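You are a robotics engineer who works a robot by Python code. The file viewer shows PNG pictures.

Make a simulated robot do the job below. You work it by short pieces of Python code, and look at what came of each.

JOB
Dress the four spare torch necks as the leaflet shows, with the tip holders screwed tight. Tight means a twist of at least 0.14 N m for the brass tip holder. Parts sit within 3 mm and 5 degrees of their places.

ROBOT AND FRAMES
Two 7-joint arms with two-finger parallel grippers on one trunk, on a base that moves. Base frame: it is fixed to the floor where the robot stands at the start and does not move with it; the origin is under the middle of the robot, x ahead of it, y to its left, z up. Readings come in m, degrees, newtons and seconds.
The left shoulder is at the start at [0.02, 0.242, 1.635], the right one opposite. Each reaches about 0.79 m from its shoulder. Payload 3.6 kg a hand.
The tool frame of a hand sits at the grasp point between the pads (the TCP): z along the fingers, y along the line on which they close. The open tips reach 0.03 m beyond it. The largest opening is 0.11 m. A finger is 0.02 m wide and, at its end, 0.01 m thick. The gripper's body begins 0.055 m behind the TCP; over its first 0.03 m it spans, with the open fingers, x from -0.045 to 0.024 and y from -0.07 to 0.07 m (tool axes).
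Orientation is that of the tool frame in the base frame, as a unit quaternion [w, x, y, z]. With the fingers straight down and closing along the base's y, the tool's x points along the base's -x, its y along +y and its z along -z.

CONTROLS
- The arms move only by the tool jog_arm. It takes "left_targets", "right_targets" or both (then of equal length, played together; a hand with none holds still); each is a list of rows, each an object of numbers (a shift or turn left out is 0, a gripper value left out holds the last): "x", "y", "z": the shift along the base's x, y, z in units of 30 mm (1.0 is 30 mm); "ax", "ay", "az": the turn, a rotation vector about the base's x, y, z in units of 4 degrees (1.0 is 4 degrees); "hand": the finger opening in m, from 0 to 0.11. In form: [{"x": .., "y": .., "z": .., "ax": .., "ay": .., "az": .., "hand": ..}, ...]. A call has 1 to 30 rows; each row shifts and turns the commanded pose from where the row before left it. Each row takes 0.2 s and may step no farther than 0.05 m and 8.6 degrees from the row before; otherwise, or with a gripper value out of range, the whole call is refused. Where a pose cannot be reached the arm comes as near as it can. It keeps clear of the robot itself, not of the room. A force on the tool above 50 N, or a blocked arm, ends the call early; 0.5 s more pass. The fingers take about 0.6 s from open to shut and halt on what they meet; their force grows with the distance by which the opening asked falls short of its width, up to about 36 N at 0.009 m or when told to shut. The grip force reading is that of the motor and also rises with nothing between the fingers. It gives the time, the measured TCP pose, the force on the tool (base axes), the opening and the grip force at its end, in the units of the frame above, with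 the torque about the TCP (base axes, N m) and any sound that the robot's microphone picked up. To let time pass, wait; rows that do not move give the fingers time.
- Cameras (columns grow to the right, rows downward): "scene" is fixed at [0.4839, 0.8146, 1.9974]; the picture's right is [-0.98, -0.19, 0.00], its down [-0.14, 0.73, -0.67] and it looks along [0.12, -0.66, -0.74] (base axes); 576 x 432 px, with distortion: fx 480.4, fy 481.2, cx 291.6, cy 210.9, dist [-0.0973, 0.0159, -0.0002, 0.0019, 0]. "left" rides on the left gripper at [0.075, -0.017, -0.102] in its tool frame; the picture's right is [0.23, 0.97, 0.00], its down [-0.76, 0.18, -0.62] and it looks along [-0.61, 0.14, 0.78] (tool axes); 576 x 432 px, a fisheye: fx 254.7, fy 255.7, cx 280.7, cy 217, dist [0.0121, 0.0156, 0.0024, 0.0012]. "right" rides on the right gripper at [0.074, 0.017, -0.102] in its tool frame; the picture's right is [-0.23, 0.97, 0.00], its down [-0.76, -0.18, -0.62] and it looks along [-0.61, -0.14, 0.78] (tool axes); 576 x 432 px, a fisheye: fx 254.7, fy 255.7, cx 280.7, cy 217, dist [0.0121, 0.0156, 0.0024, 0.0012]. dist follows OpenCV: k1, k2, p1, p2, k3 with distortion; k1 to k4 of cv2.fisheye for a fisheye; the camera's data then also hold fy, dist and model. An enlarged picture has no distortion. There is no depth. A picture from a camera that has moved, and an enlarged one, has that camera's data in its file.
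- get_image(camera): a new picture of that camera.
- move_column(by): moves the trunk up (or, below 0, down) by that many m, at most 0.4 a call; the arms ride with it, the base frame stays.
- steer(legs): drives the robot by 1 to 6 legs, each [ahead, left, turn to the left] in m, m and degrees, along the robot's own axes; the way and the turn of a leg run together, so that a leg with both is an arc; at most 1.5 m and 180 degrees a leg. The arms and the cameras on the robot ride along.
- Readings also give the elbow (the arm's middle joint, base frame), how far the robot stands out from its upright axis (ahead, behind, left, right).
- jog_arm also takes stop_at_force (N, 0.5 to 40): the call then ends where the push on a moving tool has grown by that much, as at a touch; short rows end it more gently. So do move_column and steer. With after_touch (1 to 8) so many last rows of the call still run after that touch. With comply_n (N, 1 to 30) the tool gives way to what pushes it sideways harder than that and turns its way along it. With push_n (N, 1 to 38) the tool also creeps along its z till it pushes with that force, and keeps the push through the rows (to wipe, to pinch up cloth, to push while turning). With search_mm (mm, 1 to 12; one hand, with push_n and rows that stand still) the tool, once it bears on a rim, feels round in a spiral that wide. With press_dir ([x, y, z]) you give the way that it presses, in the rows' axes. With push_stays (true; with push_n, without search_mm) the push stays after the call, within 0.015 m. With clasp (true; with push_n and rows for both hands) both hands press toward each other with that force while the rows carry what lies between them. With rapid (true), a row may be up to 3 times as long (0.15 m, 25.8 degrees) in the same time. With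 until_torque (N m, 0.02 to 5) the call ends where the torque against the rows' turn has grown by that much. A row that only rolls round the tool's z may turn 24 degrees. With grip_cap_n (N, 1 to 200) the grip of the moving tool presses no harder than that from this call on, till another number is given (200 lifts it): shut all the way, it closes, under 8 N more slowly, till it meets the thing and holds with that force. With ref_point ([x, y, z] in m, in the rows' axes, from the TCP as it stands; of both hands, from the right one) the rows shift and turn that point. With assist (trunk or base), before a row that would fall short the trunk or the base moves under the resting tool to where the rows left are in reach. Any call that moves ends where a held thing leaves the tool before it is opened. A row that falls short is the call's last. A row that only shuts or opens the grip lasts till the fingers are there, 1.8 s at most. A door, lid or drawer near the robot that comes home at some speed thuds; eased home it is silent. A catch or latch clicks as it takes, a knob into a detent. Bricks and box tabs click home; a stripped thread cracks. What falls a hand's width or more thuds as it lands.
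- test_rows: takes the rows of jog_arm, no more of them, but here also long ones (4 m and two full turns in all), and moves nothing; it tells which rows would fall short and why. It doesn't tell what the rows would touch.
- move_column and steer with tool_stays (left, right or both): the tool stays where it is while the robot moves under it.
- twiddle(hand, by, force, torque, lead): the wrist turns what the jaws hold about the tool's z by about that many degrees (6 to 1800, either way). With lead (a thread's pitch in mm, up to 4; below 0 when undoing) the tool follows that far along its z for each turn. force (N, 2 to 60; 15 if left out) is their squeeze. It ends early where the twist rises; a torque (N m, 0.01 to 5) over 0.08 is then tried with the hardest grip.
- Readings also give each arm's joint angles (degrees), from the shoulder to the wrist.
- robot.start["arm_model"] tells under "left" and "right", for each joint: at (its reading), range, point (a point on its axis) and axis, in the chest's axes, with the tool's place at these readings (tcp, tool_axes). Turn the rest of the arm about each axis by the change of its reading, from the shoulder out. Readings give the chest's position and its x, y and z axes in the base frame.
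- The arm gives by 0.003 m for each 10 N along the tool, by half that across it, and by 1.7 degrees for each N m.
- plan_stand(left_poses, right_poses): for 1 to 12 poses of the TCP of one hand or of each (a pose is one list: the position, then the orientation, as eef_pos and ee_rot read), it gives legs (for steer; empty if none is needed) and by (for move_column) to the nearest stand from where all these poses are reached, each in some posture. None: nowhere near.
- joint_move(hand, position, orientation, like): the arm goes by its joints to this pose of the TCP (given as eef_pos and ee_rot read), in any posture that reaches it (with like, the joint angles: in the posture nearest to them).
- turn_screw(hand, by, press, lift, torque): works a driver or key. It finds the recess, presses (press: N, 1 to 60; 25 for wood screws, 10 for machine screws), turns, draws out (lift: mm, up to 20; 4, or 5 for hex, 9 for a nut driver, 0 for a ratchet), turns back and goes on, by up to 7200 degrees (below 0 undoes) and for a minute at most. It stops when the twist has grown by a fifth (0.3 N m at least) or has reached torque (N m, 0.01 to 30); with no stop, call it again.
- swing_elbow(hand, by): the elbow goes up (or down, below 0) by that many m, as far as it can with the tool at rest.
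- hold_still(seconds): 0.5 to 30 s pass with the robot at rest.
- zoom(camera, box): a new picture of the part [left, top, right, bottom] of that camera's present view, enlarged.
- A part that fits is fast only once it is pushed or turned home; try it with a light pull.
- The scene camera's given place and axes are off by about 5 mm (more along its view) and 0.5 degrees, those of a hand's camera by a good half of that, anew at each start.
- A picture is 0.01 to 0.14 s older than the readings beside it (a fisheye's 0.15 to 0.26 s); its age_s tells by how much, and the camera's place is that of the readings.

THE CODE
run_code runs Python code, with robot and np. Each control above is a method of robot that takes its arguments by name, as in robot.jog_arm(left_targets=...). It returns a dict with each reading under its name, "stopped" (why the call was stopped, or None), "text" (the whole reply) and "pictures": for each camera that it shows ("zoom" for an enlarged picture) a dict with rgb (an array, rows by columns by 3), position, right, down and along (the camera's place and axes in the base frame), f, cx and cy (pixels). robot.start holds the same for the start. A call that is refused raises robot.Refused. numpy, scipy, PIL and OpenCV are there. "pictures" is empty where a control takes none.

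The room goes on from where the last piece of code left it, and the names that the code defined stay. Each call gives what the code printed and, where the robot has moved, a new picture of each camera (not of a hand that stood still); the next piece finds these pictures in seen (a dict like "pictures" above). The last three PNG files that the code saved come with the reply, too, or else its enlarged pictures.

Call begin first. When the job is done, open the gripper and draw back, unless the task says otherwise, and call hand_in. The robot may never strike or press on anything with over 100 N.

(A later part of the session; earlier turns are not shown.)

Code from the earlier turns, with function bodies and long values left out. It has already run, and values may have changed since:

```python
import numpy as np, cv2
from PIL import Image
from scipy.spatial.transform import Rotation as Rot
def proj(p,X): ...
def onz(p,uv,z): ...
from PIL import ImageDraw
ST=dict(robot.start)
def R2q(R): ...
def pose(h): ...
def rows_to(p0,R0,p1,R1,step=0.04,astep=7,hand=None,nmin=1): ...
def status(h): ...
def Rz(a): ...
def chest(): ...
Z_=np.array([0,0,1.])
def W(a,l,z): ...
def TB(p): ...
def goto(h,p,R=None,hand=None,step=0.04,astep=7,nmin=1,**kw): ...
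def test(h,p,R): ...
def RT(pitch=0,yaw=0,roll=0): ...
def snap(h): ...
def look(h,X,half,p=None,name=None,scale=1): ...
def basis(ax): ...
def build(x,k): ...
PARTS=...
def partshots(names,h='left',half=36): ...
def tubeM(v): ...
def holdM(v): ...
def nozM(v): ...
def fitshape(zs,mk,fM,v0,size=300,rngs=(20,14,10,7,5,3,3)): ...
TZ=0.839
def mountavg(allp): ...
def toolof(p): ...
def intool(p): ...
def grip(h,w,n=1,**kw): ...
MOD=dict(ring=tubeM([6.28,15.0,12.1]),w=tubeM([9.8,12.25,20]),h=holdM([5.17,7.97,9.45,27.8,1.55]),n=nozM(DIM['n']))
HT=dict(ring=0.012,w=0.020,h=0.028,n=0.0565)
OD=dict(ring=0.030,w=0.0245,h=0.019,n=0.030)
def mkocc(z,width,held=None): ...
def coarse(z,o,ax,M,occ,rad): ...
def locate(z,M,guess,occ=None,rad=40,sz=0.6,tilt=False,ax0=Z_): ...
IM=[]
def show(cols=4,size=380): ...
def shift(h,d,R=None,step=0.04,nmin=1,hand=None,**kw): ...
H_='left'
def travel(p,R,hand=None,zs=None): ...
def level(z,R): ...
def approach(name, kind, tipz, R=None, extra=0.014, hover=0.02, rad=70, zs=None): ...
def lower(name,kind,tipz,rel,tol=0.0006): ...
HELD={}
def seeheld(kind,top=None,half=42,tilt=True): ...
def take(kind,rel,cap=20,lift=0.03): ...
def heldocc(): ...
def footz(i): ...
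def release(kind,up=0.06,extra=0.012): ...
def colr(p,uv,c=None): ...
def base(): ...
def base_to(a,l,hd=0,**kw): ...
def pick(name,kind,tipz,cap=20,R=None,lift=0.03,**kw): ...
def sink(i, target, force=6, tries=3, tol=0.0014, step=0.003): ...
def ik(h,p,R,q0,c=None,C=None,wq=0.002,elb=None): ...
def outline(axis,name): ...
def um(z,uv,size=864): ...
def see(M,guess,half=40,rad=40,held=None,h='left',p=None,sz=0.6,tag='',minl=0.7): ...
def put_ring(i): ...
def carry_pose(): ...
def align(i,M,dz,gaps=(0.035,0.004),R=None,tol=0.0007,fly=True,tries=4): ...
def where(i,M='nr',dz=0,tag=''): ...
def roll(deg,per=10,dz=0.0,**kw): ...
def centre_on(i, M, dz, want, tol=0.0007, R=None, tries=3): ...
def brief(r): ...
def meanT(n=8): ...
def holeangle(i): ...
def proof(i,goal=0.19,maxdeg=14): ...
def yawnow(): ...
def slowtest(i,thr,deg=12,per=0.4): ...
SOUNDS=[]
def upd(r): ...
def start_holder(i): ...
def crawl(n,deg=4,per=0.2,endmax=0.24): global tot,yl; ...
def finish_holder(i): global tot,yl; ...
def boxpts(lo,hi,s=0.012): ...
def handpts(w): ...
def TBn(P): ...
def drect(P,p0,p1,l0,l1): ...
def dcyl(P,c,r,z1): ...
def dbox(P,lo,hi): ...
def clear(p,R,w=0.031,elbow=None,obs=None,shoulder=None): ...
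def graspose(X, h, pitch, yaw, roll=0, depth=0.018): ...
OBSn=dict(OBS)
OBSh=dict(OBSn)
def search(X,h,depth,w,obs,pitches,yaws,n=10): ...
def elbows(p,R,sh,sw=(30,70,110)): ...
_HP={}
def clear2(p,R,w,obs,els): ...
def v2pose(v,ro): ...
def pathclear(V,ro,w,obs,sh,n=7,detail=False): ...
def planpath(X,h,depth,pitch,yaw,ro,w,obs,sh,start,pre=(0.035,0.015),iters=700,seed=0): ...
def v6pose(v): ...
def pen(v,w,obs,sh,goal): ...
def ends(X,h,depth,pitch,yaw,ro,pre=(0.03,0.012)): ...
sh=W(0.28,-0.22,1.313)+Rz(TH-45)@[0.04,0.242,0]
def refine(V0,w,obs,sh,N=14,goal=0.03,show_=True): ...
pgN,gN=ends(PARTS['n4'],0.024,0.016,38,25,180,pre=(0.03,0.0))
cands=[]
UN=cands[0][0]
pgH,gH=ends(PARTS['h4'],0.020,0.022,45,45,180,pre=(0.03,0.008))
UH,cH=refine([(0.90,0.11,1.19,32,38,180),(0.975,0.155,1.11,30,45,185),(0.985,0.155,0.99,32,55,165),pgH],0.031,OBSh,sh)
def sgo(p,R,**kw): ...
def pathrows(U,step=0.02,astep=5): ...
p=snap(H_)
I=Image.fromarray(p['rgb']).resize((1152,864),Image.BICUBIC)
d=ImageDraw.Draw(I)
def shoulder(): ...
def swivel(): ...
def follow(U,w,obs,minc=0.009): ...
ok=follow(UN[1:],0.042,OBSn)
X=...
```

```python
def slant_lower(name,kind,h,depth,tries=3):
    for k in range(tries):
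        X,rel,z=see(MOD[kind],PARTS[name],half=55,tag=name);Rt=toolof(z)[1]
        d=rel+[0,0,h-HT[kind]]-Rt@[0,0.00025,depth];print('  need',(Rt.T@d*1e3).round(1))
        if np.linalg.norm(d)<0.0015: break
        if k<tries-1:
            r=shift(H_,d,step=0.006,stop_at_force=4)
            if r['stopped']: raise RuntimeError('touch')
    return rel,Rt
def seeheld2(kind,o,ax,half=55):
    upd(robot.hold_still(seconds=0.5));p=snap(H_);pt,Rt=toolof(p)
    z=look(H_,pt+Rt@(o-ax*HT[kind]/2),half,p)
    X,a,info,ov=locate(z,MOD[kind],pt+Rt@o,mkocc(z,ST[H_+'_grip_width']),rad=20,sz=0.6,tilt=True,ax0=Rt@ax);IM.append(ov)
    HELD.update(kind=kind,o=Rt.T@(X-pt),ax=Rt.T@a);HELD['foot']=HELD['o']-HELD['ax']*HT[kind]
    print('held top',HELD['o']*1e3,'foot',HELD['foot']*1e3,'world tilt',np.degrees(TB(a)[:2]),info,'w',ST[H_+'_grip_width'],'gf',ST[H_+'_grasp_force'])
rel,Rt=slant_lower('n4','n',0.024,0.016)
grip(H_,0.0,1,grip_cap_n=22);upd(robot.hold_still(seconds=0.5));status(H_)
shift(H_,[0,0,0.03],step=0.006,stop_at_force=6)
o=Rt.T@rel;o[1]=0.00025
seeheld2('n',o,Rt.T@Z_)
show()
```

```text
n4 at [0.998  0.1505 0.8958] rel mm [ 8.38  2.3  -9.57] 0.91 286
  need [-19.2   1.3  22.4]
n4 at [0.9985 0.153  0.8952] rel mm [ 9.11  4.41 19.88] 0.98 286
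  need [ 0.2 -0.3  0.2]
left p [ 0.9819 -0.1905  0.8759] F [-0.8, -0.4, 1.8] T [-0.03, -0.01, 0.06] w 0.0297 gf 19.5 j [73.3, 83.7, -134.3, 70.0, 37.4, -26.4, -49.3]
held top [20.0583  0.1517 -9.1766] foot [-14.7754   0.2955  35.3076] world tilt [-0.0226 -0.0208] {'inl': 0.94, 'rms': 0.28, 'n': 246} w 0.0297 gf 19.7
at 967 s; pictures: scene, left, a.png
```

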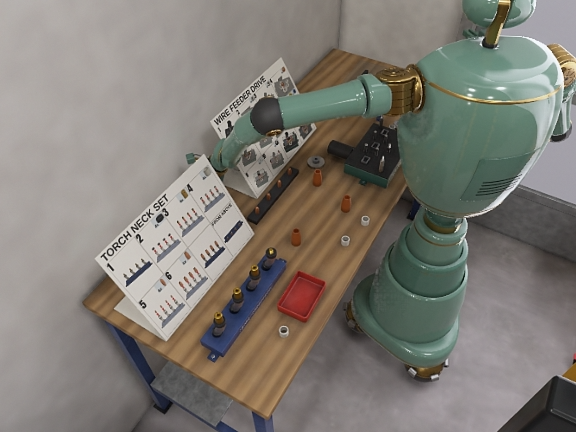

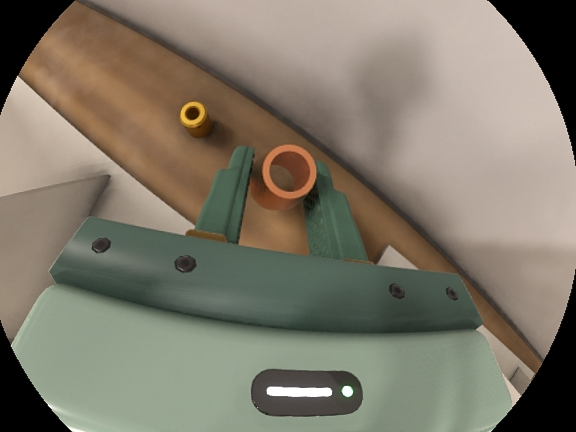

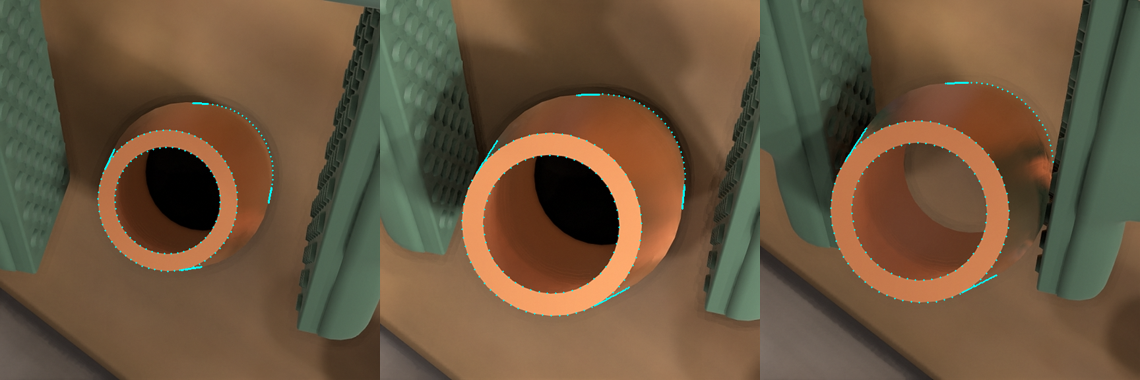

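```python
def addheld(w):
    S_=np.vstack(handpts(w));k=HELD['kind'];pr=np.array(MOD[k]['prof']);r=OD[k]/2
    e1,e2,ax=basis(HELD['ax']);P=[]
    for t in np.linspace(0,HT[k],6):
        for th in np.arange(12)*np.pi/6: P.append(np.r_[HELD['o']-ax*t+r*(np.cos(th)*e1+np.sin(th)*e2),0])
    _HP[w]=np.vstack([S_,P]),len(handpts(w)[0])
addheld(0.030)
print([round(min(clear2(*v6pose(v),0.030,OBSn,elbows(*v6pose(v),shoulder(),(100,140))).values())*1e3) for v in UN[::-1]])
ok=follow(UN[::-1][1:],0.030,OBSn)
if ok: seeheld2('n',HELD['o'],HELD['ax'])
show()
```

```text
[23, 26, 27, 22, 17, 18, 20, 28, 34, 36, 34, 37, 52, 69]
[0.9787 0.1497 0.9196] W 25 swivel 132 F [-0.2, -0.1, -0.9]
[0.9789 0.142  0.9443] W 25 swivel 124 F [-0.3, -0.5, -1.2]
[0.976  0.1345 0.9651] wall 20 swivel 119 F [0.3, 0.4, -1.5]
[0.9725 0.1256 0.9929] T 17 swivel 113 F [-0.3, -0.3, -1.0]
[0.974  0.1247 1.0239] wall 18 swivel 106 F [0.0, -0.4, -1.1]
[0.9776 0.1233 1.0517] wall 18 swivel 101 F [-0.4, 0.6, 0.1]
[0.9738 0.1326 1.0796] wall 28 swivel 97 F [-0.6, 0.0, -0.3]
goto err 0.0039 0.35 []
[0.9718 0.1436 1.0997] T 32 swivel 94 F [0.5, 0.8, -1.5]
[0.9667 0.1388 1.1249] T 37 swivel 89 F [-0.2, -0.1, -1.1]
[0.9526 0.133  1.1435] T 34 swivel 89 F [0.2, 0.3, -0.3]
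[0.9347 0.1268 1.1581] T 37 swivel 88 F [-0.1, -0.5, -0.7]
[0.917  0.1167 1.1746] T 54 swivel 87 F [0.0, 0.1, 0.4]
[0.9004 0.1115 1.1892] T 67 swivel 87 F [-0.4, 0.2, -1.1]
held top [20.0698  0.1495 -9.0805] foot [-14.7941   0.256   35.3801] world tilt [6.4808 4.4002] {'inl': 0.96, 'rms': 0.29, 'n': 245} w 0.0297 gf 19.4
at 987 s; pictures: scene, left, a.png
```

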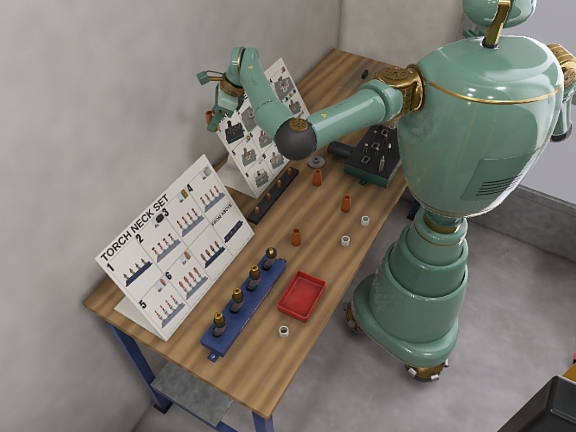

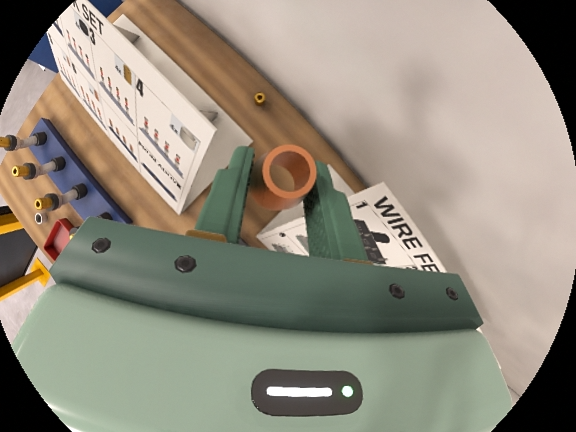

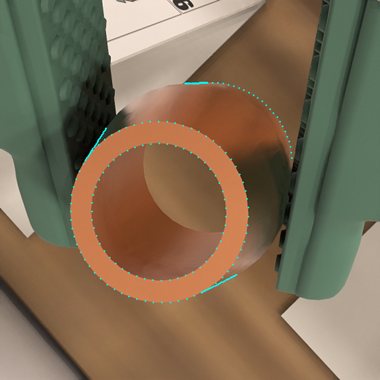

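```python
OBSf=dict(OBSh);OBSf.update(n2=lambda P:dcyl(P,(0.557,-0.06),0.02,0.8955),n3=lambda P:dcyl(P,(0.695,-0.12),0.02,0.8955),w2=lambda P:dcyl(P,(0.498,0.066),0.015,0.86))
def upright(R):
    a=R@HELD['ax'];v=np.cross(a,Z_);return Rot.from_rotvec(v/max(np.linalg.norm(v),1e-9)*np.arcsin(np.linalg.norm(v))).as_matrix()@R
def setdown(a,l,R,kind,via=()):
    R=upright(R);p=W(a,l,TZ)-R@HELD['foot']
    for v in via: sgo(*v6pose(v))
    sgo(p+[0,0,0.12],R);sgo(p+[0,0,0.015],R,step=0.02)
    upd(robot.hold_still(seconds=0.5));Rt=toolof(snap(H_))[1]
    r=shift(H_,[0,0,-0.019],upright(Rt)@Rt.T,step=0.002,stop_at_force=3)
    pt,Rt=toolof(snap(H_));f=pt+Rt@HELD['foot'];print('foot',TB(f),'tilt',np.degrees(TB(Rt@HELD['ax'])[:2]),'F',ST['left_contact_force'])
    if abs(f[2]-TZ)>0.002: raise RuntimeError('not on table')
    grip(H_,OD[kind]+0.014,3);shift(H_,[0,0,0.07],step=0.01,stop_at_force=4)
    return np.array([f[0],f[1],TZ+HT[kind]])
Rs=upright(RT(38,20,180));ps=W(0.715,0.01,TZ)-Rs@HELD['foot']
print({k:round(v*1e3) for k,v in clear2(ps,Rs,0.030,OBSf,elbows(ps,Rs,shoulder(),(60,100))).items()})
PARTS['n4']=setdown(0.715,0.01,RT(38,20,180),'n',via=[(0.80,0.06,1.13,36,25,180)])
X,rel,z=see(MOD['n'],PARTS['n4'],half=45,tag='n4 staged');PARTS['n4']=X
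show()
```

```text
{'T': 138, 'W': 90, 'wall': 308, 'prop': 256, 'tips': 30, 'necks': 156, 'n1': 82, 'n2': 54, 'n3': 38, 'w2': 128, 'table': 53}
Traceback (most recent call last):
  File "code76", line 17, in <module>
    PARTS['n4']=setdown(0.715,0.01,RT(38,20,180),'n',via=[(0.80,0.06,1.13,36,25,180)])
                ~~~~~~~^^^^^^^^^^^^^^^^^^^^^^^^^^^^^^^^^^^^^^^^^^^^^^^^^^^^^^^^^^^^^^^
  File "code76", line 8, in setdown
    sgo(p+[0,0,0.12],R);sgo(p+[0,0,0.015],R,step=0.02)
    ~~~^^^^^^^^^^^^^^^^
  File "code72", line 4, in sgo
    if 'every' not in t: raise RuntimeError(t)
                         ^^^^^^^^^^^^^^^^^^^^^
RuntimeError: left hand would fall short: row 1, 2 (row 1: joint 4 at its end (1 is at the shoulder); short by 0.083 m and 2.0 degrees; the last pose is in reach with the trunk moved by 0.05 m; with assist the robot looks for a place from which the rows are in reach)
at 988 s; pictures: scene, left
```

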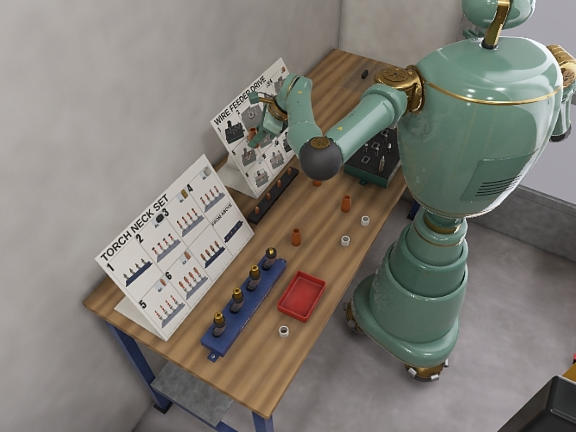

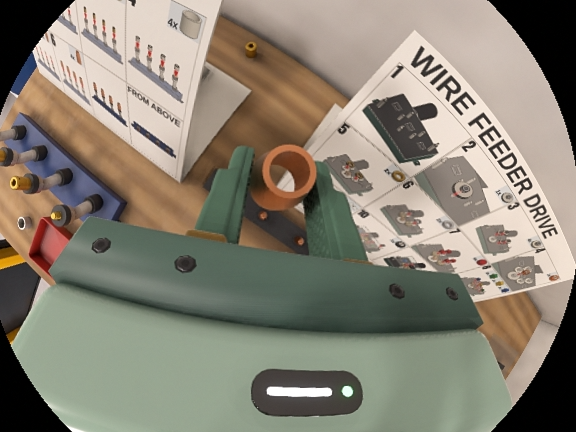

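```python
base_to(0.13,-0.24,-45)
PARTS['n4']=setdown(0.715,0.01,RT(38,20,180),'n')
X,rel,z=see(MOD['n'],PARTS['n4'],half=45,tag='n4 staged');PARTS['n4']=X
show()
```

```text
base [  0.1308  -0.2364 -44.9   ] chest [ 0.1472 -0.2541  1.3021] out [0.51, 0.327, 0.601, 0.469]
goto err 0.0032 0.10 []
STOPPED: stopped in row 10 (left hand): the force on the tool changed by as much as was asked; the commanded pose now lies on the row's line, as far along as the tool got
foot [0.7158 0.0087 0.8398] tilt [-0.0488 -0.0204] F [0.4, 0.1, 1.3]
n4 staged at [0.7141 0.0087 0.8949] rel mm [  9.75   2.65 -50.72] 0.95 287
at 1001 s; pictures: scene, right, left, a.png
```

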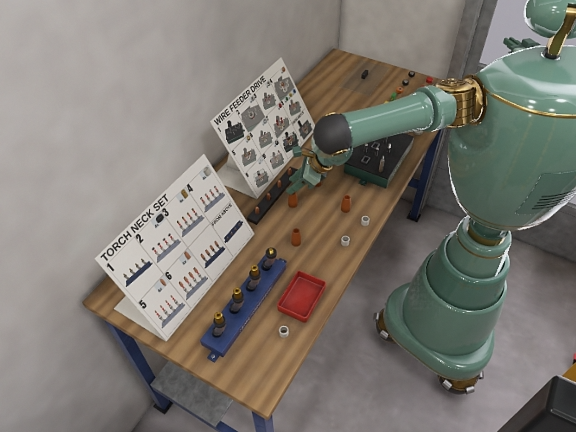

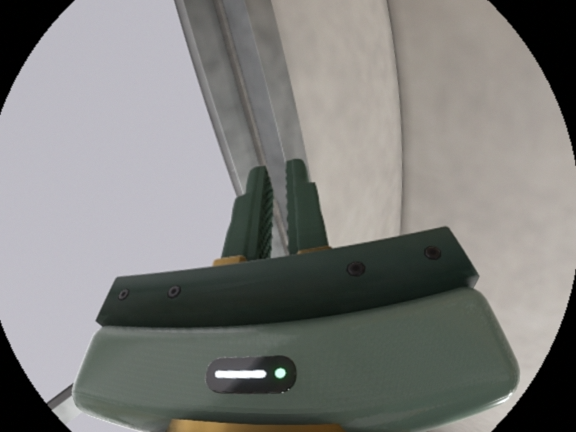

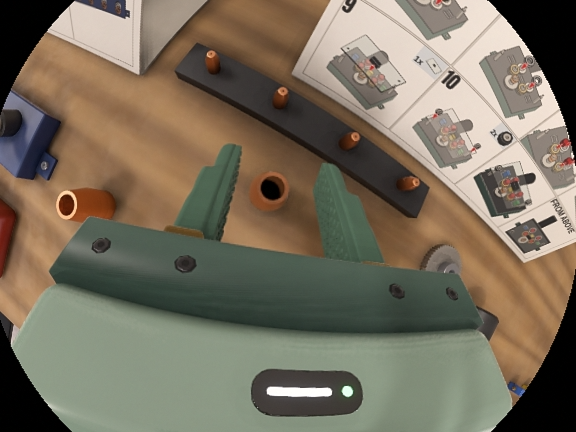

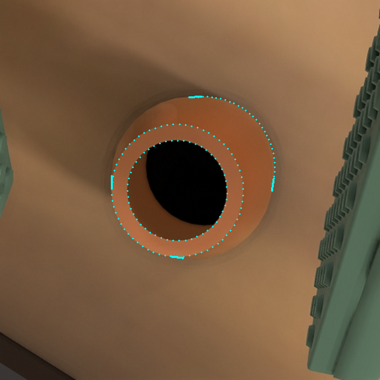

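```python
upd(robot.hold_still(seconds=0.5));TP1=snap(H_)
TIPV=[[] for _ in range(4)]
for k,uv in enumerate([(211,57),(281,93),(352,138),(412,182)]):
    TIPV[k].append(look(H_,onz(TP1,uv,0.872),25,TP1))
sgo(W(0.72,0.06,1.12),RT(36,25,180),hand=0.031)
base_to(0.275,-0.22,-45)
sgo(*v6pose(UH[0]))
ok=follow(UH[1:],0.031,OBSh)
if ok: X,rel,z=see(MOD['h'],PARTS['h4'],half=45,tag='h4');PARTS['h4']=X
IM+= [t[0]['rgb'][::-1,::-1] for t in TIPV]
show(5,300)
```

```text
base [  0.2722  -0.2225 -45.1   ] chest [ 0.2906 -0.2377  1.3091] out [0.511, 0.309, 0.659, 0.467]
goto err 0.0039 0.07 []
[0.9185 0.1197 1.1706] T 49 swivel 104 F [-0.1, 0.0, -0.2]
[0.9331 0.1257 1.1524] T 33 swivel 105 F [-0.8, 0.4, -0.3]
[0.9519 0.1341 1.1323] T 30 swivel 105 F [-0.4, 0.1, 0.5]
[0.9639 0.1433 1.1132] T 27 swivel 107 F [-0.5, 0.2, -0.3]
[0.9734 0.146  1.0921] T 31 swivel 108 F [-0.1, 0.0, -0.5]
[0.9787 0.1359 1.0694] wall 24 swivel 109 F [0.3, -0.5, 1.1]
[0.9834 0.1327 1.0405] W 17 swivel 114 F [-1.5, -0.6, 0.2]
[0.975  0.1458 1.0153] T 17 swivel 118 F [0.3, 0.3, -0.3]
[0.9809 0.1534 0.9865] T 20 swivel 122 F [0.2, -0.3, 0.3]
[0.9847 0.1572 0.9596] wall 22 swivel 128 F [-0.4, 0.7, 1.0]
[0.9831 0.174  0.9395] W 25 swivel 133 F [-0.3, 0.1, 0.3]
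[0.9788 0.1868 0.9236] W 26 swivel 139 F [0.4, 0.3, -0.7]
[0.9888 0.205  0.9067] T 17 swivel 145 F [0.3, 0.3, -0.3]
h4 at [1.0057 0.2219 0.8663] rel mm [ 18.38  16.31 -39.15] 0.96 232
at 1027 s; pictures: scene, right, left, a.png
```

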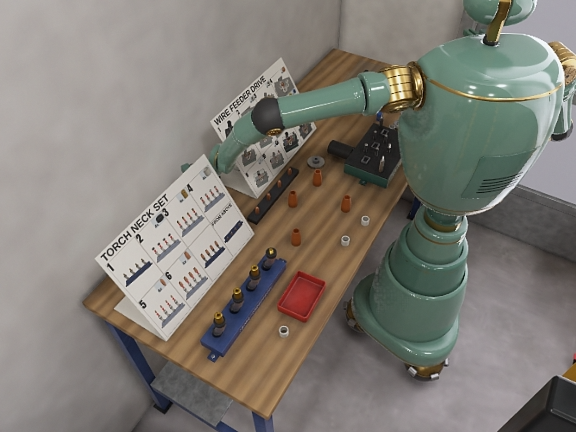

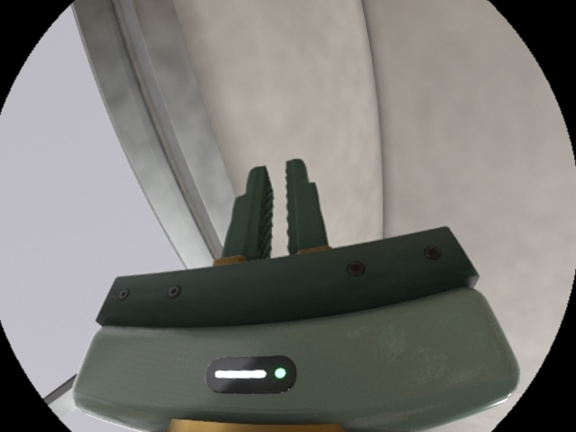

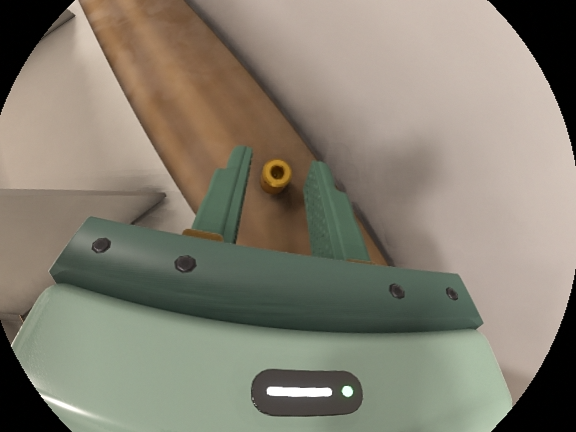

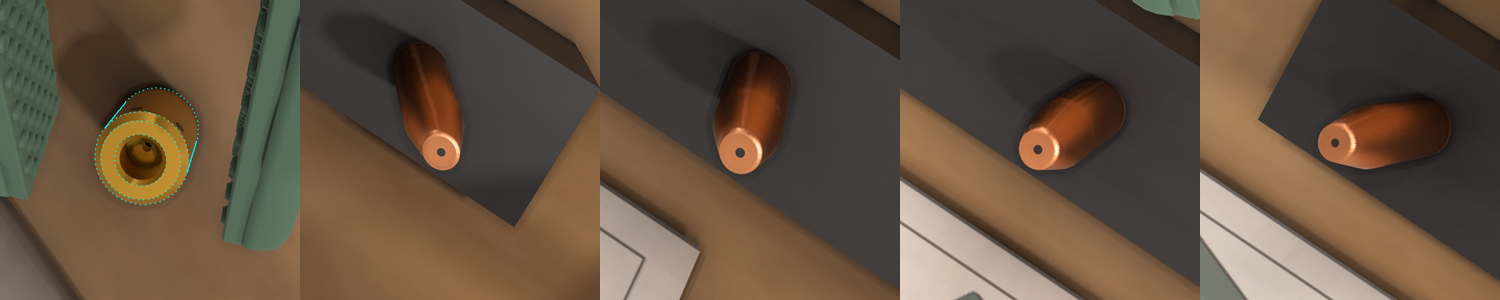

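```python
rel,Rt=slant_lower('h4','h',0.0185,0.021)
grip(H_,0.0,1,grip_cap_n=22);upd(robot.hold_still(seconds=0.5));status(H_)
shift(H_,W(-0.006,-0.006,0.03),step=0.006,stop_at_force=6)
o=Rt.T@rel;o[1]=0.00025
seeheld2('h',o,Rt.T@Z_,45)
assert 0.016<ST['left_grip_width']<0.02
addheld(0.019)
ok=follow(UH[::-1][1:],0.019,OBSh)
if ok: seeheld2('h',HELD['o'],HELD['ax'],45)
show()
```

```text
h4 at [1.0056 0.2219 0.8663] rel mm [ 18.33  16.19 -39.15] 0.96 232
  need [-17.    1.4  30.7]
h4 at [1.007  0.2214 0.8667] rel mm [11.34 10.23 -5.21] 0.99 231
  need [0.5 0.6 0.2]
left p [ 1.0088 -0.1316  0.8711] F [0.9, -0.1, 0.3] T [0.02, 0.0, 0.01] w 0.0181 gf 21.4 j [40.3, 78.3, -101.9, 55.1, 50.2, -35.3, -44.9]
held top [ 6.9381  0.1567 13.8225] foot [-12.8026   0.2683  33.6793] world tilt [-0.067  -0.1093] {'inl': 0.99, 'rms': 0.24, 'n': 174} w 0.0181 gf 21.2
[0.9793 0.1869 0.9275] T 26 swivel 140 F [-0.1, -0.6, 0.2]
[0.9828 0.1755 0.9372] T 27 swivel 135 F [-0.1, 0.4, -0.2]
[0.9835 0.1572 0.9587] W 21 swivel 127 F [-0.3, 0.5, 0.0]
[0.981  0.1546 0.9873] T 19 swivel 123 F [-0.2, -0.7, -0.4]
[0.977  0.142  1.0142] W 17 swivel 119 F [0.3, -0.4, -0.4]
[0.9806 0.1334 1.0415] T 17 swivel 116 F [-0.8, 0.9, 0.1]
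[0.9794 0.1379 1.0705] wall 23 swivel 114 F [-0.4, 0.2, -0.1]
[0.9734 0.1455 1.0901] wall 35 swivel 112 F [0.0, -0.1, -0.5]
[0.9638 0.1441 1.1146] T 33 swivel 111 F [-0.2, -0.4, -1.0]
[0.9521 0.1329 1.1309] T 36 swivel 110 F [0.4, 0.3, 0.0]
[0.9321 0.1257 1.1517] T 36 swivel 109 F [0.9, 0.2, 0.1]
[0.9186 0.1181 1.1716] T 53 swivel 108 F [-0.5, 0.4, -0.4]
[0.8989 0.1102 1.1899] T 73 swivel 108 F [0.1, -0.2, 0.3]
held top [ 7.0048  0.1685 13.7016] foot [-12.7493   0.2973  33.5449] world tilt [9.8315 7.6804] {'inl': 0.98, 'rms': 0.2, 'n': 171} w 0.0181 gf 21.3
at 1054 s; pictures: scene, left, a.png
```

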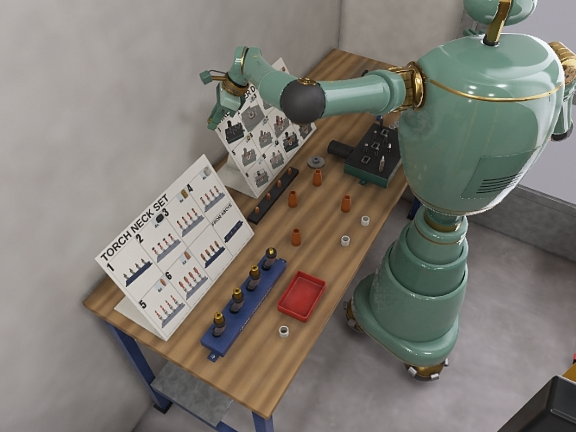

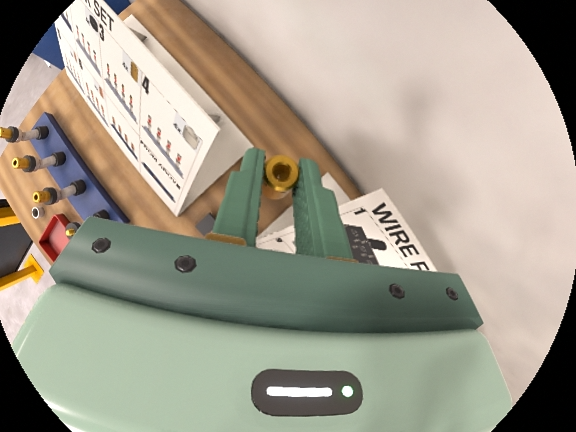

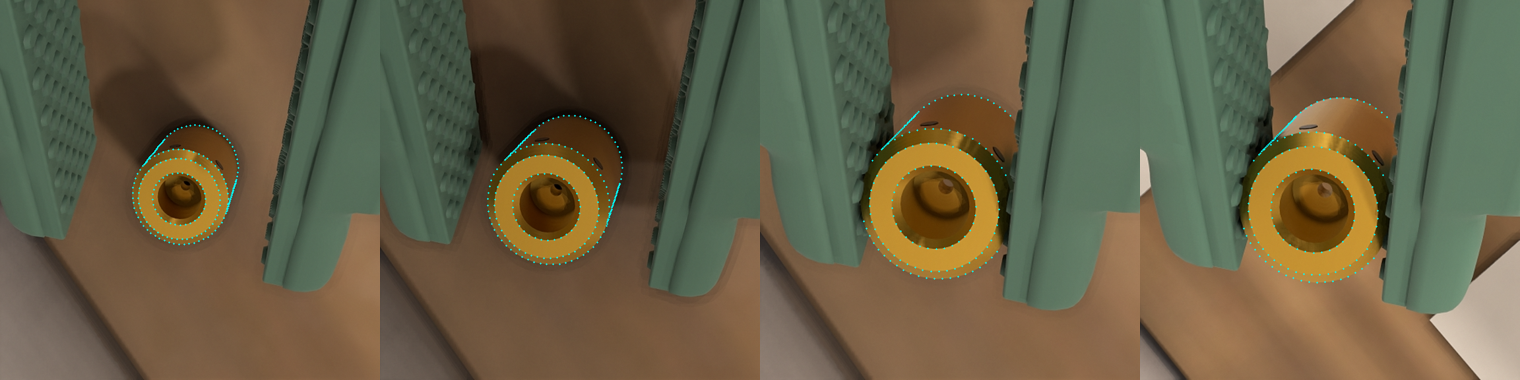

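```python
sgo(W(0.82,0.07,1.15),RT(40,30,180))
base_to(0.12,-0.22,-45)
OBSf['n4']=lambda P:dcyl(P,(0.714,0.009),0.015,0.8955)
OBSf['w3']=lambda P:dcyl(P,(0.479,-0.037),0.015,0.86);OBSf['tray']=lambda P:dbox(P,(0.46,0.20,0.83),(0.58,0.37,0.87))
res=[]
for a in np.arange(0.56,0.75,0.02):
    for l in np.arange(-0.06,0.22,0.02):
        for ya in(-15,0,15,30,45):
            R=upright(RT(45,ya,180));p=W(a,l,TZ)-R@HELD['foot'];c=clear2(p,R,0.033,OBSf,[]);c.pop('table');res.append((min(c.values()),a,l,ya))
res.sort(reverse=True);print(np.array(res[:6]))
m,a,l,ya=res[0]
R=upright(RT(45,ya,180));p=W(a,l,TZ)-R@HELD['foot'];print(test(H_,p+[0,0,0.12],R))
```

```text
base [  0.1197  -0.2173 -44.6   ] chest [ 0.1338 -0.2319  1.3096] out [0.51, 0.318, 0.621, 0.468]
[[  0.0304   0.64     0.06     0.    ]
 [  0.0297   0.62     0.04   -15.    ]
 [  0.0281   0.68     0.08    30.    ]
 [  0.0279   0.62     0.06     0.    ]
 [  0.0278   0.64     0.04   -15.    ]
 [  0.0276   0.56     0.14    15.    ]]
every row is in reach
at 1057 s; pictures: scene, right, left
```

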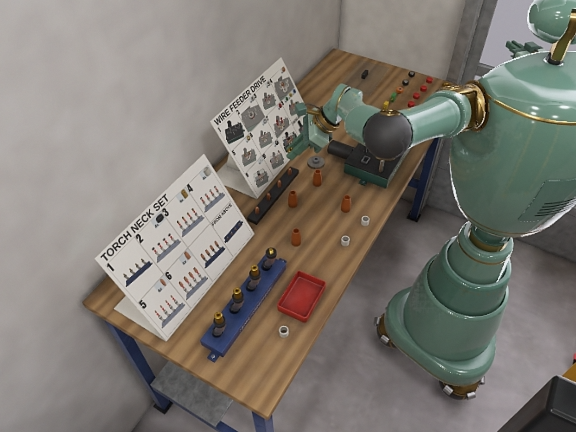

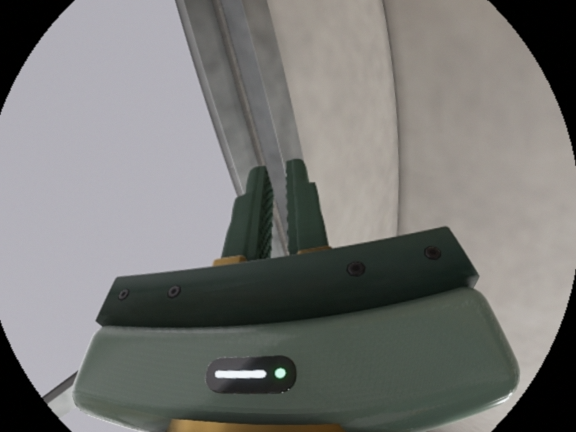

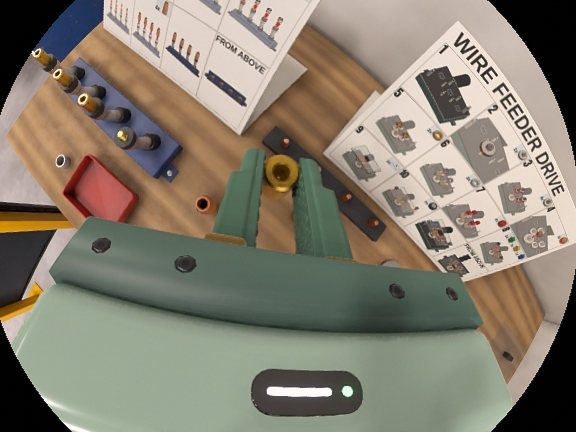

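```python
PARTS['h4']=setdown(0.64,0.06,RT(45,0,180),'h')
X,rel,z=see(MOD['h'],PARTS['h4'],half=40,tag='h4 staged');PARTS['h4']=X
sgo(W(0.66,0.02,1.10),RT(25,0,180))
sgo(W(0.65,-0.08,1.10),RT(12,0,110))
sgo(W(0.62,-0.20,1.10),RT(0,-45,0)@Rz(0)) if False else None
status(H_)
sgo(W(0.62,-0.18,1.10),RT(5,0,45));status(H_)
base_to(0.12,-0.22,0)
status(H_);print(TB(pose(H_)[0]),TB(ST['left_elbow']))
base_to(0.20,-0.05,0)
show()
```

```text
STOPPED: stopped in row 10 (left hand): the force on the tool changed by as much as was asked; the commanded pose now lies on the row's line, as far along as the tool got
foot [0.6409 0.0611 0.8404] tilt [ 0.2951 -0.1398] F [0.3, -0.1, 2.1]
h4 staged at [0.6403 0.0603 0.8663] rel mm [ 14.34  -0.51 -75.48] 0.9 231
goto err 0.0042 0.27 []
left p [ 0.5841 -0.2888  1.0978] F [0.2, -0.2, 0.9] T [0.03, 0.01, -0.02] w 0.0328 gf 0.1 j [1.4, 133.6, -36.6, 134.0, 96.6, -38.1, -17.2]
left p [ 0.5244 -0.3752  1.1011] F [0.2, -0.6, 0.3] T [0.01, 0.0, -0.02] w 0.0328 gf 0.1 j [-16.8, 133.1, -6.6, 130.9, 113.6, -49.2, 56.4]
base [ 0.1175 -0.2152  0.1   ] chest [ 0.1408 -0.2166  1.311 ] out [0.51, 0.308, 0.549, 0.468]
left p [0.4774 0.0039 1.1021] F [-0.1, -0.3, -0.3] T [0.0, -0.02, 0.02] w 0.0328 gf 0.1 j [-16.9, 133.0, -6.6, 130.9, 113.5, -49.2, 56.3]
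[0.449  0.1623 1.1021] [0.2629 0.2514 1.4989]
base [ 0.2021 -0.0561 -0.3   ] chest [ 0.2245 -0.0561  1.3128] out [0.51, 0.302, 0.549, 0.468]
at 1080 s; pictures: scene, right, left, a.png
```

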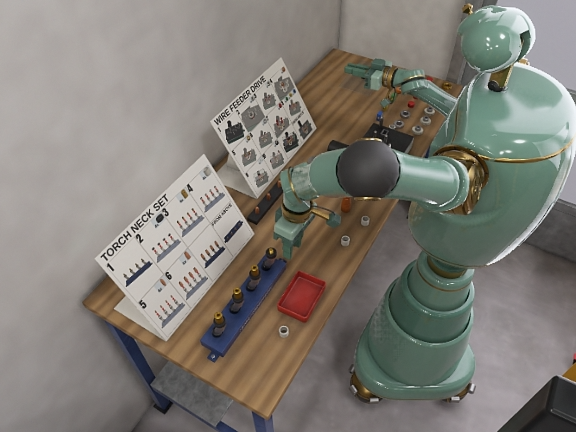

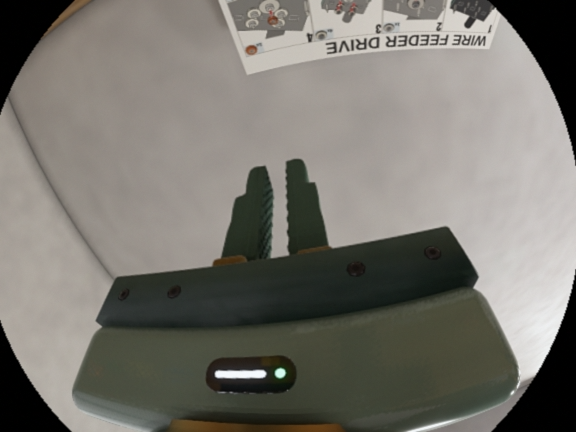

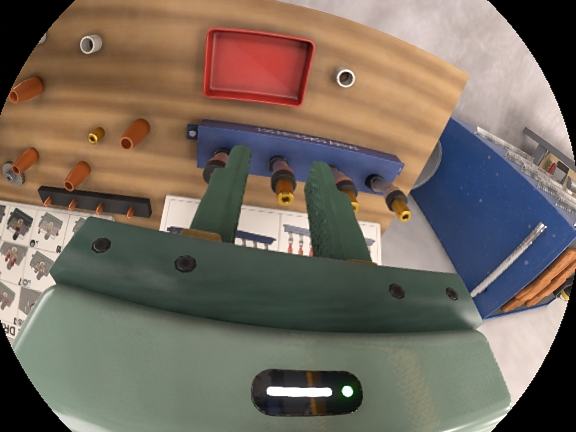

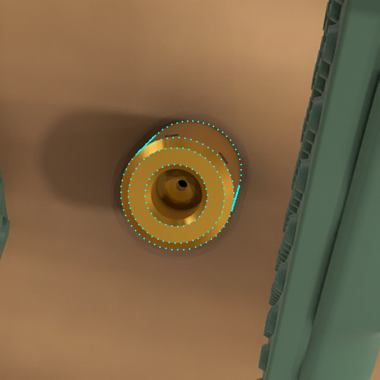

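```python
sgo(W(0.60,0.20,1.08),RT(0))
r=upd(robot.swing_elbow(hand='left',by=float(1.27-ST['left_elbow'][2])));status(H_);print(TB(ST['left_elbow']))
pick('h4','h',0.009,extra=0.012,hover=0.035)
carry_pose();base_to(0.18,-0.02)
start_holder(3)
finish_holder(3)
IM[:]=IM[-4:];show()
```

```text
goto err 0.0035 0.21 []
left p [ 0.6346 -0.0117  1.0794] F [1.2, -0.4, 0.6] T [0.05, 0.04, 0.01] w 0.0328 gf 0.0 j [-64.2, 126.7, 54.6, 118.4, 117.2, -81.3, 83.9]
[0.4436 0.4227 1.375 ]
Traceback (most recent call last):
  File "code82", line 4, in <module>
    pick('h4','h',0.009,extra=0.012,hover=0.035)
    ~~~~^^^^^^^^^^^^^^^^^^^^^^^^^^^^^^^^^^^^^^^^
  File "code32", line 4, in pick
    rel=approach(name,kind,tipz,R,**kw)
  File "code23", line 23, in approach
    travel(X+[0,0,0.03+hover],R,hand=OD[kind]+extra,zs=zs)
    ~~~~~~^^^^^^^^^^^^^^^^^^^^^^^^^^^^^^^^^^^^^^^^^^^^^^^^
  File "code23", line 11, in travel
    if 'every row' not in t: raise RuntimeError(t)
                             ^^^^^^^^^^^^^^^^^^^^^
RuntimeError: left hand would fall short: row 2 (row 2: joint 1, 2 at its end (1 is at the shoulder); short by 0.053 m and 0.0 degrees; another posture of the arm reaches the last pose; with assist the robot looks for a place from which the rows are in reach)
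at 1082 s; pictures: scene, left
```

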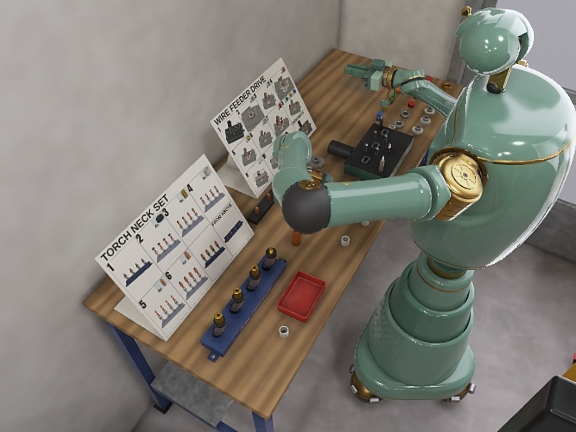

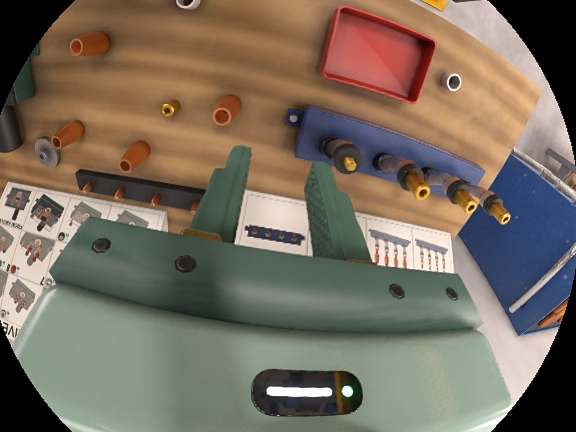

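```python
base_to(0.02,-0.05)
p0=pose(H_)[0];sgo(p0+W(0.03,0.08,0.08),RT(15))
pT,RTt=W(0.47,0.25,1.16),RT(10)
q,e,pts=ik('left',pT,RTt,np.array([70,55,-72,112,110,-105,85.]));print(q,e,TB(pts[3]))
r=upd(robot.joint_move(hand='left',position=[float(v) for v in pT],orientation=R2q(RTt),like=[float(v) for v in q]));print(r['stopped']);status(H_);print(TB(ST['left_elbow']))
```

```text
base [ 0.0241 -0.0473 -0.8   ] chest [ 0.0446 -0.0495  1.3109] out [0.509, 0.316, 0.553, 0.468]
[  83.3209   62.4822  -70.5229  114.8315  121.5152 -117.0958   90.3486] 0.0004726005258303217 [0.241  0.4553 1.2898]
None
left p [0.5274 0.0794 1.1598] F [-0.1, -0.2, -0.2] T [0.02, -0.02, -0.01] w 0.0328 gf 0.0 j [82.8, 62.1, -69.8, 114.4, 121.7, -117.7, 90.6]
[0.2388 0.4534 1.2882]
at 1089 s; pictures: scene, right, left
```

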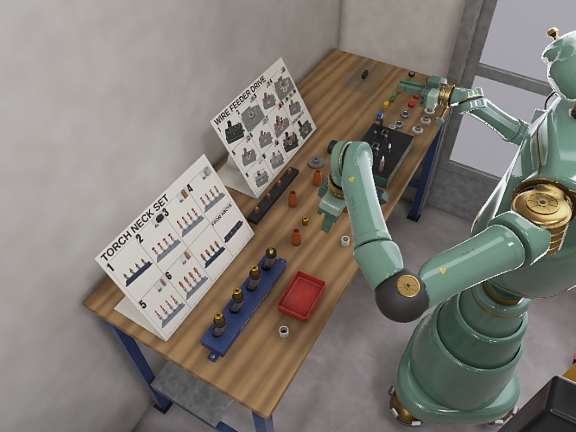

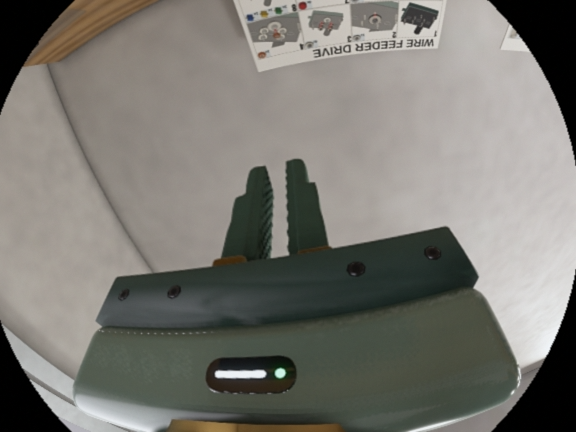

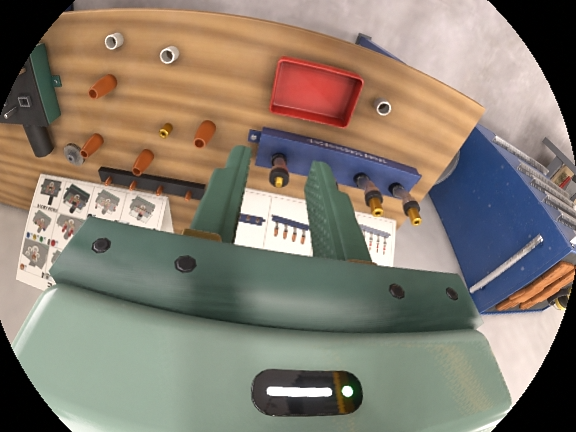

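```python
base_to(0.19,-0.04)
pick('h4','h',0.009,extra=0.012,hover=0.035)
start_holder(3)
finish_holder(3)
IM[:]=IM[-4:];show()
```

```text
base [ 0.1941 -0.0403 -0.6   ] chest [ 0.2132 -0.0419  1.3105] out [0.509, 0.3, 0.577, 0.468]
h4 at [0.6411 0.0609 0.8665] rel mm [ -0.42  -0.74 -65.9 ] 0.9 233
h4 at [0.64   0.0603 0.866 ] rel mm [  0.16  -0.31 -65.27] 0.92 233
h4 low at [0.6402 0.0596 0.8662] rel mm [  0.76  -0.23 -11.13] 0.91 233
left p [ 0.6245 -0.1555  0.8789] F [-0.6, 1.4, 0.4] T [-0.02, -0.01, -0.01] w 0.0309 gf 0.0 j [57.5, 23.3, -82.4, 82.7, 86.3, -94.3, 89.4]
left p [ 0.6248 -0.1556  0.8791] F [-0.6, 1.4, 1.4] T [-0.01, 0.04, -0.02] w 0.0182 gf 17.4 j [57.5, 23.2, -82.4, 82.5, 86.4, -94.4, 89.3]
held top [-0.2177  0.1987 11.4474] foot [-0.2814  0.2819 39.4472] tilt [ 0.1303 -0.1702] {'inl': 0.97, 'rms': 0.18, 'n': 147} w 0.0182 gf 17.9
goto err 0.0036 0.05 []
neck3 at [0.628  0.2764 0.963 ] rel mm [  0.95   0.04 -70.52] 0.92 182
    off mm [ 0.52 -0.21 -1.08] tilt [-0.33 -0.12]
neck3 at [0.6279 0.2766 0.9625] rel mm [  0.46   0.26 -44.72] 0.93 109
    off mm [ 0.31  0.11 -1.27] tilt [0.07 0.03]
STOPPED: stopped in row 6 (left hand): the force on the tool changed by as much as was asked; the commanded pose now lies on the row's line, as far along as the tool got
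 at [0.6279 0.2761 0.9632] rel mm [  0.02   0.16 -31.87] 0.94 86
   foot vs stud top (seen) mm [ 0.09  0.1  -7.58] F [-3.2  1.4 -1. ] T [0.06, -0.06, 0.01]
['left_contact_force: [-2.4, 3.4, 2.7]', 'left_ft_torque: [-0.02, 0.03, 0.02]', 'left_grip_width: 0.0181', 'left_grasp_force: 17.5', "left joints allow a turn about the tool's z of: [70.0, -280.0]"] []
centre at [0.627  0.2768 0.9817] rel mm [-0.37  0.91 -9.29] 0.99 205
centre at [0.6274 0.2774 0.9816] rel mm [ -0.27  -0.02 -10.8 ] 0.98 205
holder top over stud top 18.25208572395742
['left_contact_force: [0.4, 0.5, 0.5]', 'left_mean force: [-0.25, -0.02, -0.44]', 'left_ft_torque: [0.01, -0.02, -0.03]', 'left_grip_width: 0.0285', 'left_grasp_force: 0.0'] ['fingers rolled: 720.0', 'strokes: 5']
['left_contact_force: [0.0, -0.3, -0.2]', 'left_mean force: [-0.12, 0.0, 0.46]', 'left_ft_torque: [0.02, -0.01, -0.01]', 'left_grip_width: 0.0288', 'left_grasp_force: 0.1'] ['fingers rolled: 232.0', 'strokes: 4', 'stopped: the twist at the wrist rose to the torque asked for']
centre at [0.6273 0.2773 0.9793] rel mm [ -0.07  -0.13 -12.3 ] 0.97 205
holder top over stud top 15.934274842143271
[-0.015   0.05    0.0717] [ 1.7667 -0.4667  1.4   ]
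hand 2.8 end 0.1 rest 0.078 [0.09, 0.07, 0.06, 0.09, 0.11, 0.06]
at 1202 s; pictures: scene, right, left, a.png
```

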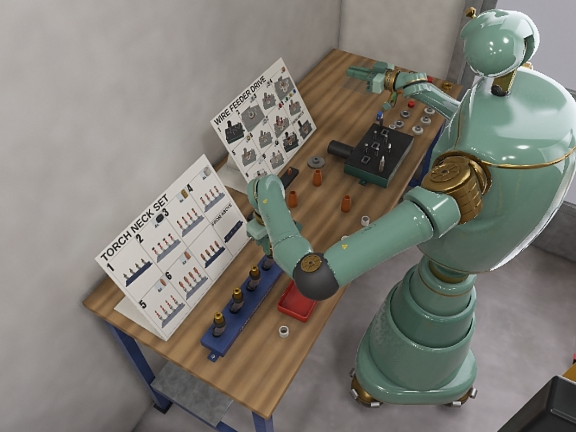

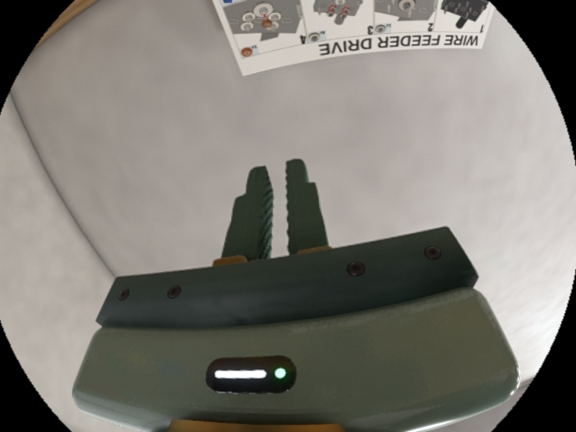

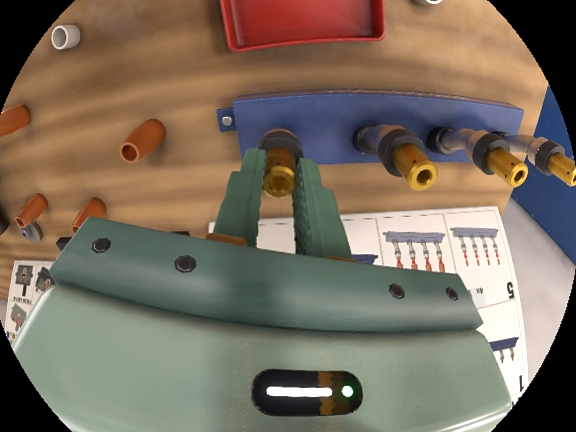

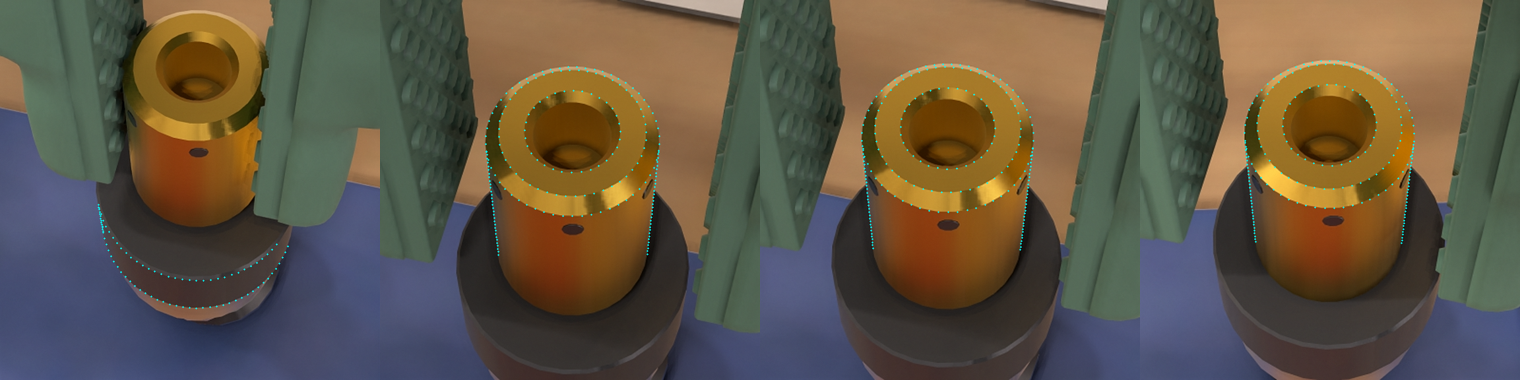

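```python
crawl(3,3,0.2,endmax=0.21)
release('h',0.06);print(SOUNDS)
travel(W(0.58,0.33,1.06),RT(0))
base_to(0.10,0.10)
pick('w1','w',0.004,cap=14,extra=0.012)
show()
```

```text
hand 6.2 end 0.18 rest 0.064 [0.13, 0.05, 0.1, 0.08, 0.05, 0.04]
hand 9.1 end 0.11 rest 0.076 [0.09, 0.1, 0.07, 0.06, 0.08, 0.07]
hand 12.2 end 0.26 rest 0.080 [0.14, 0.1, 0.07, 0.08, 0.06, 0.09]
[]
base [ 0.0996  0.0978 -0.7   ] chest [0.1217 0.0982 1.3117] out [0.51, 0.313, 0.606, 0.467]
w1 at [0.5058 0.4191 0.8591] rel mm [ -1.53   0.27 -48.94] 0.99 220
w1 at [0.5062 0.4198 0.8591] rel mm [  0.39  -0.58 -48.99] 1.0 220
w1 low at [0.5055 0.4191 0.8589] rel mm [  1.3    1.16 -13.93] 1.0 221
w1 low at [0.5061 0.4203 0.8588] rel mm [  0.56  -0.29 -13.75] 1.0 220
left p [0.6162 0.2275 0.8731] F [0.1, -0.3, -0.3] T [-0.01, 0.01, -0.02] w 0.0369 gf 0.0 j [49.4, 56.2, -77.0, 96.1, 86.0, -81.6, 66.4]
left p [0.6165 0.2272 0.8736] F [-0.3, 1.1, 0.4] T [0.0, 0.0, -0.01] w 0.0236 gf 11.3 j [49.5, 56.2, -77.0, 96.0, 86.2, -81.7, 66.4]
held top [-0.5403  0.2805 13.4941] foot [-0.4871  0.2735 33.4941] tilt [-0.1526  0.0199] {'inl': 0.99, 'rms': 0.26, 'n': 150} w 0.0236 gf 11.7
at 1241 s; pictures: scene, right, left, a.png
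```

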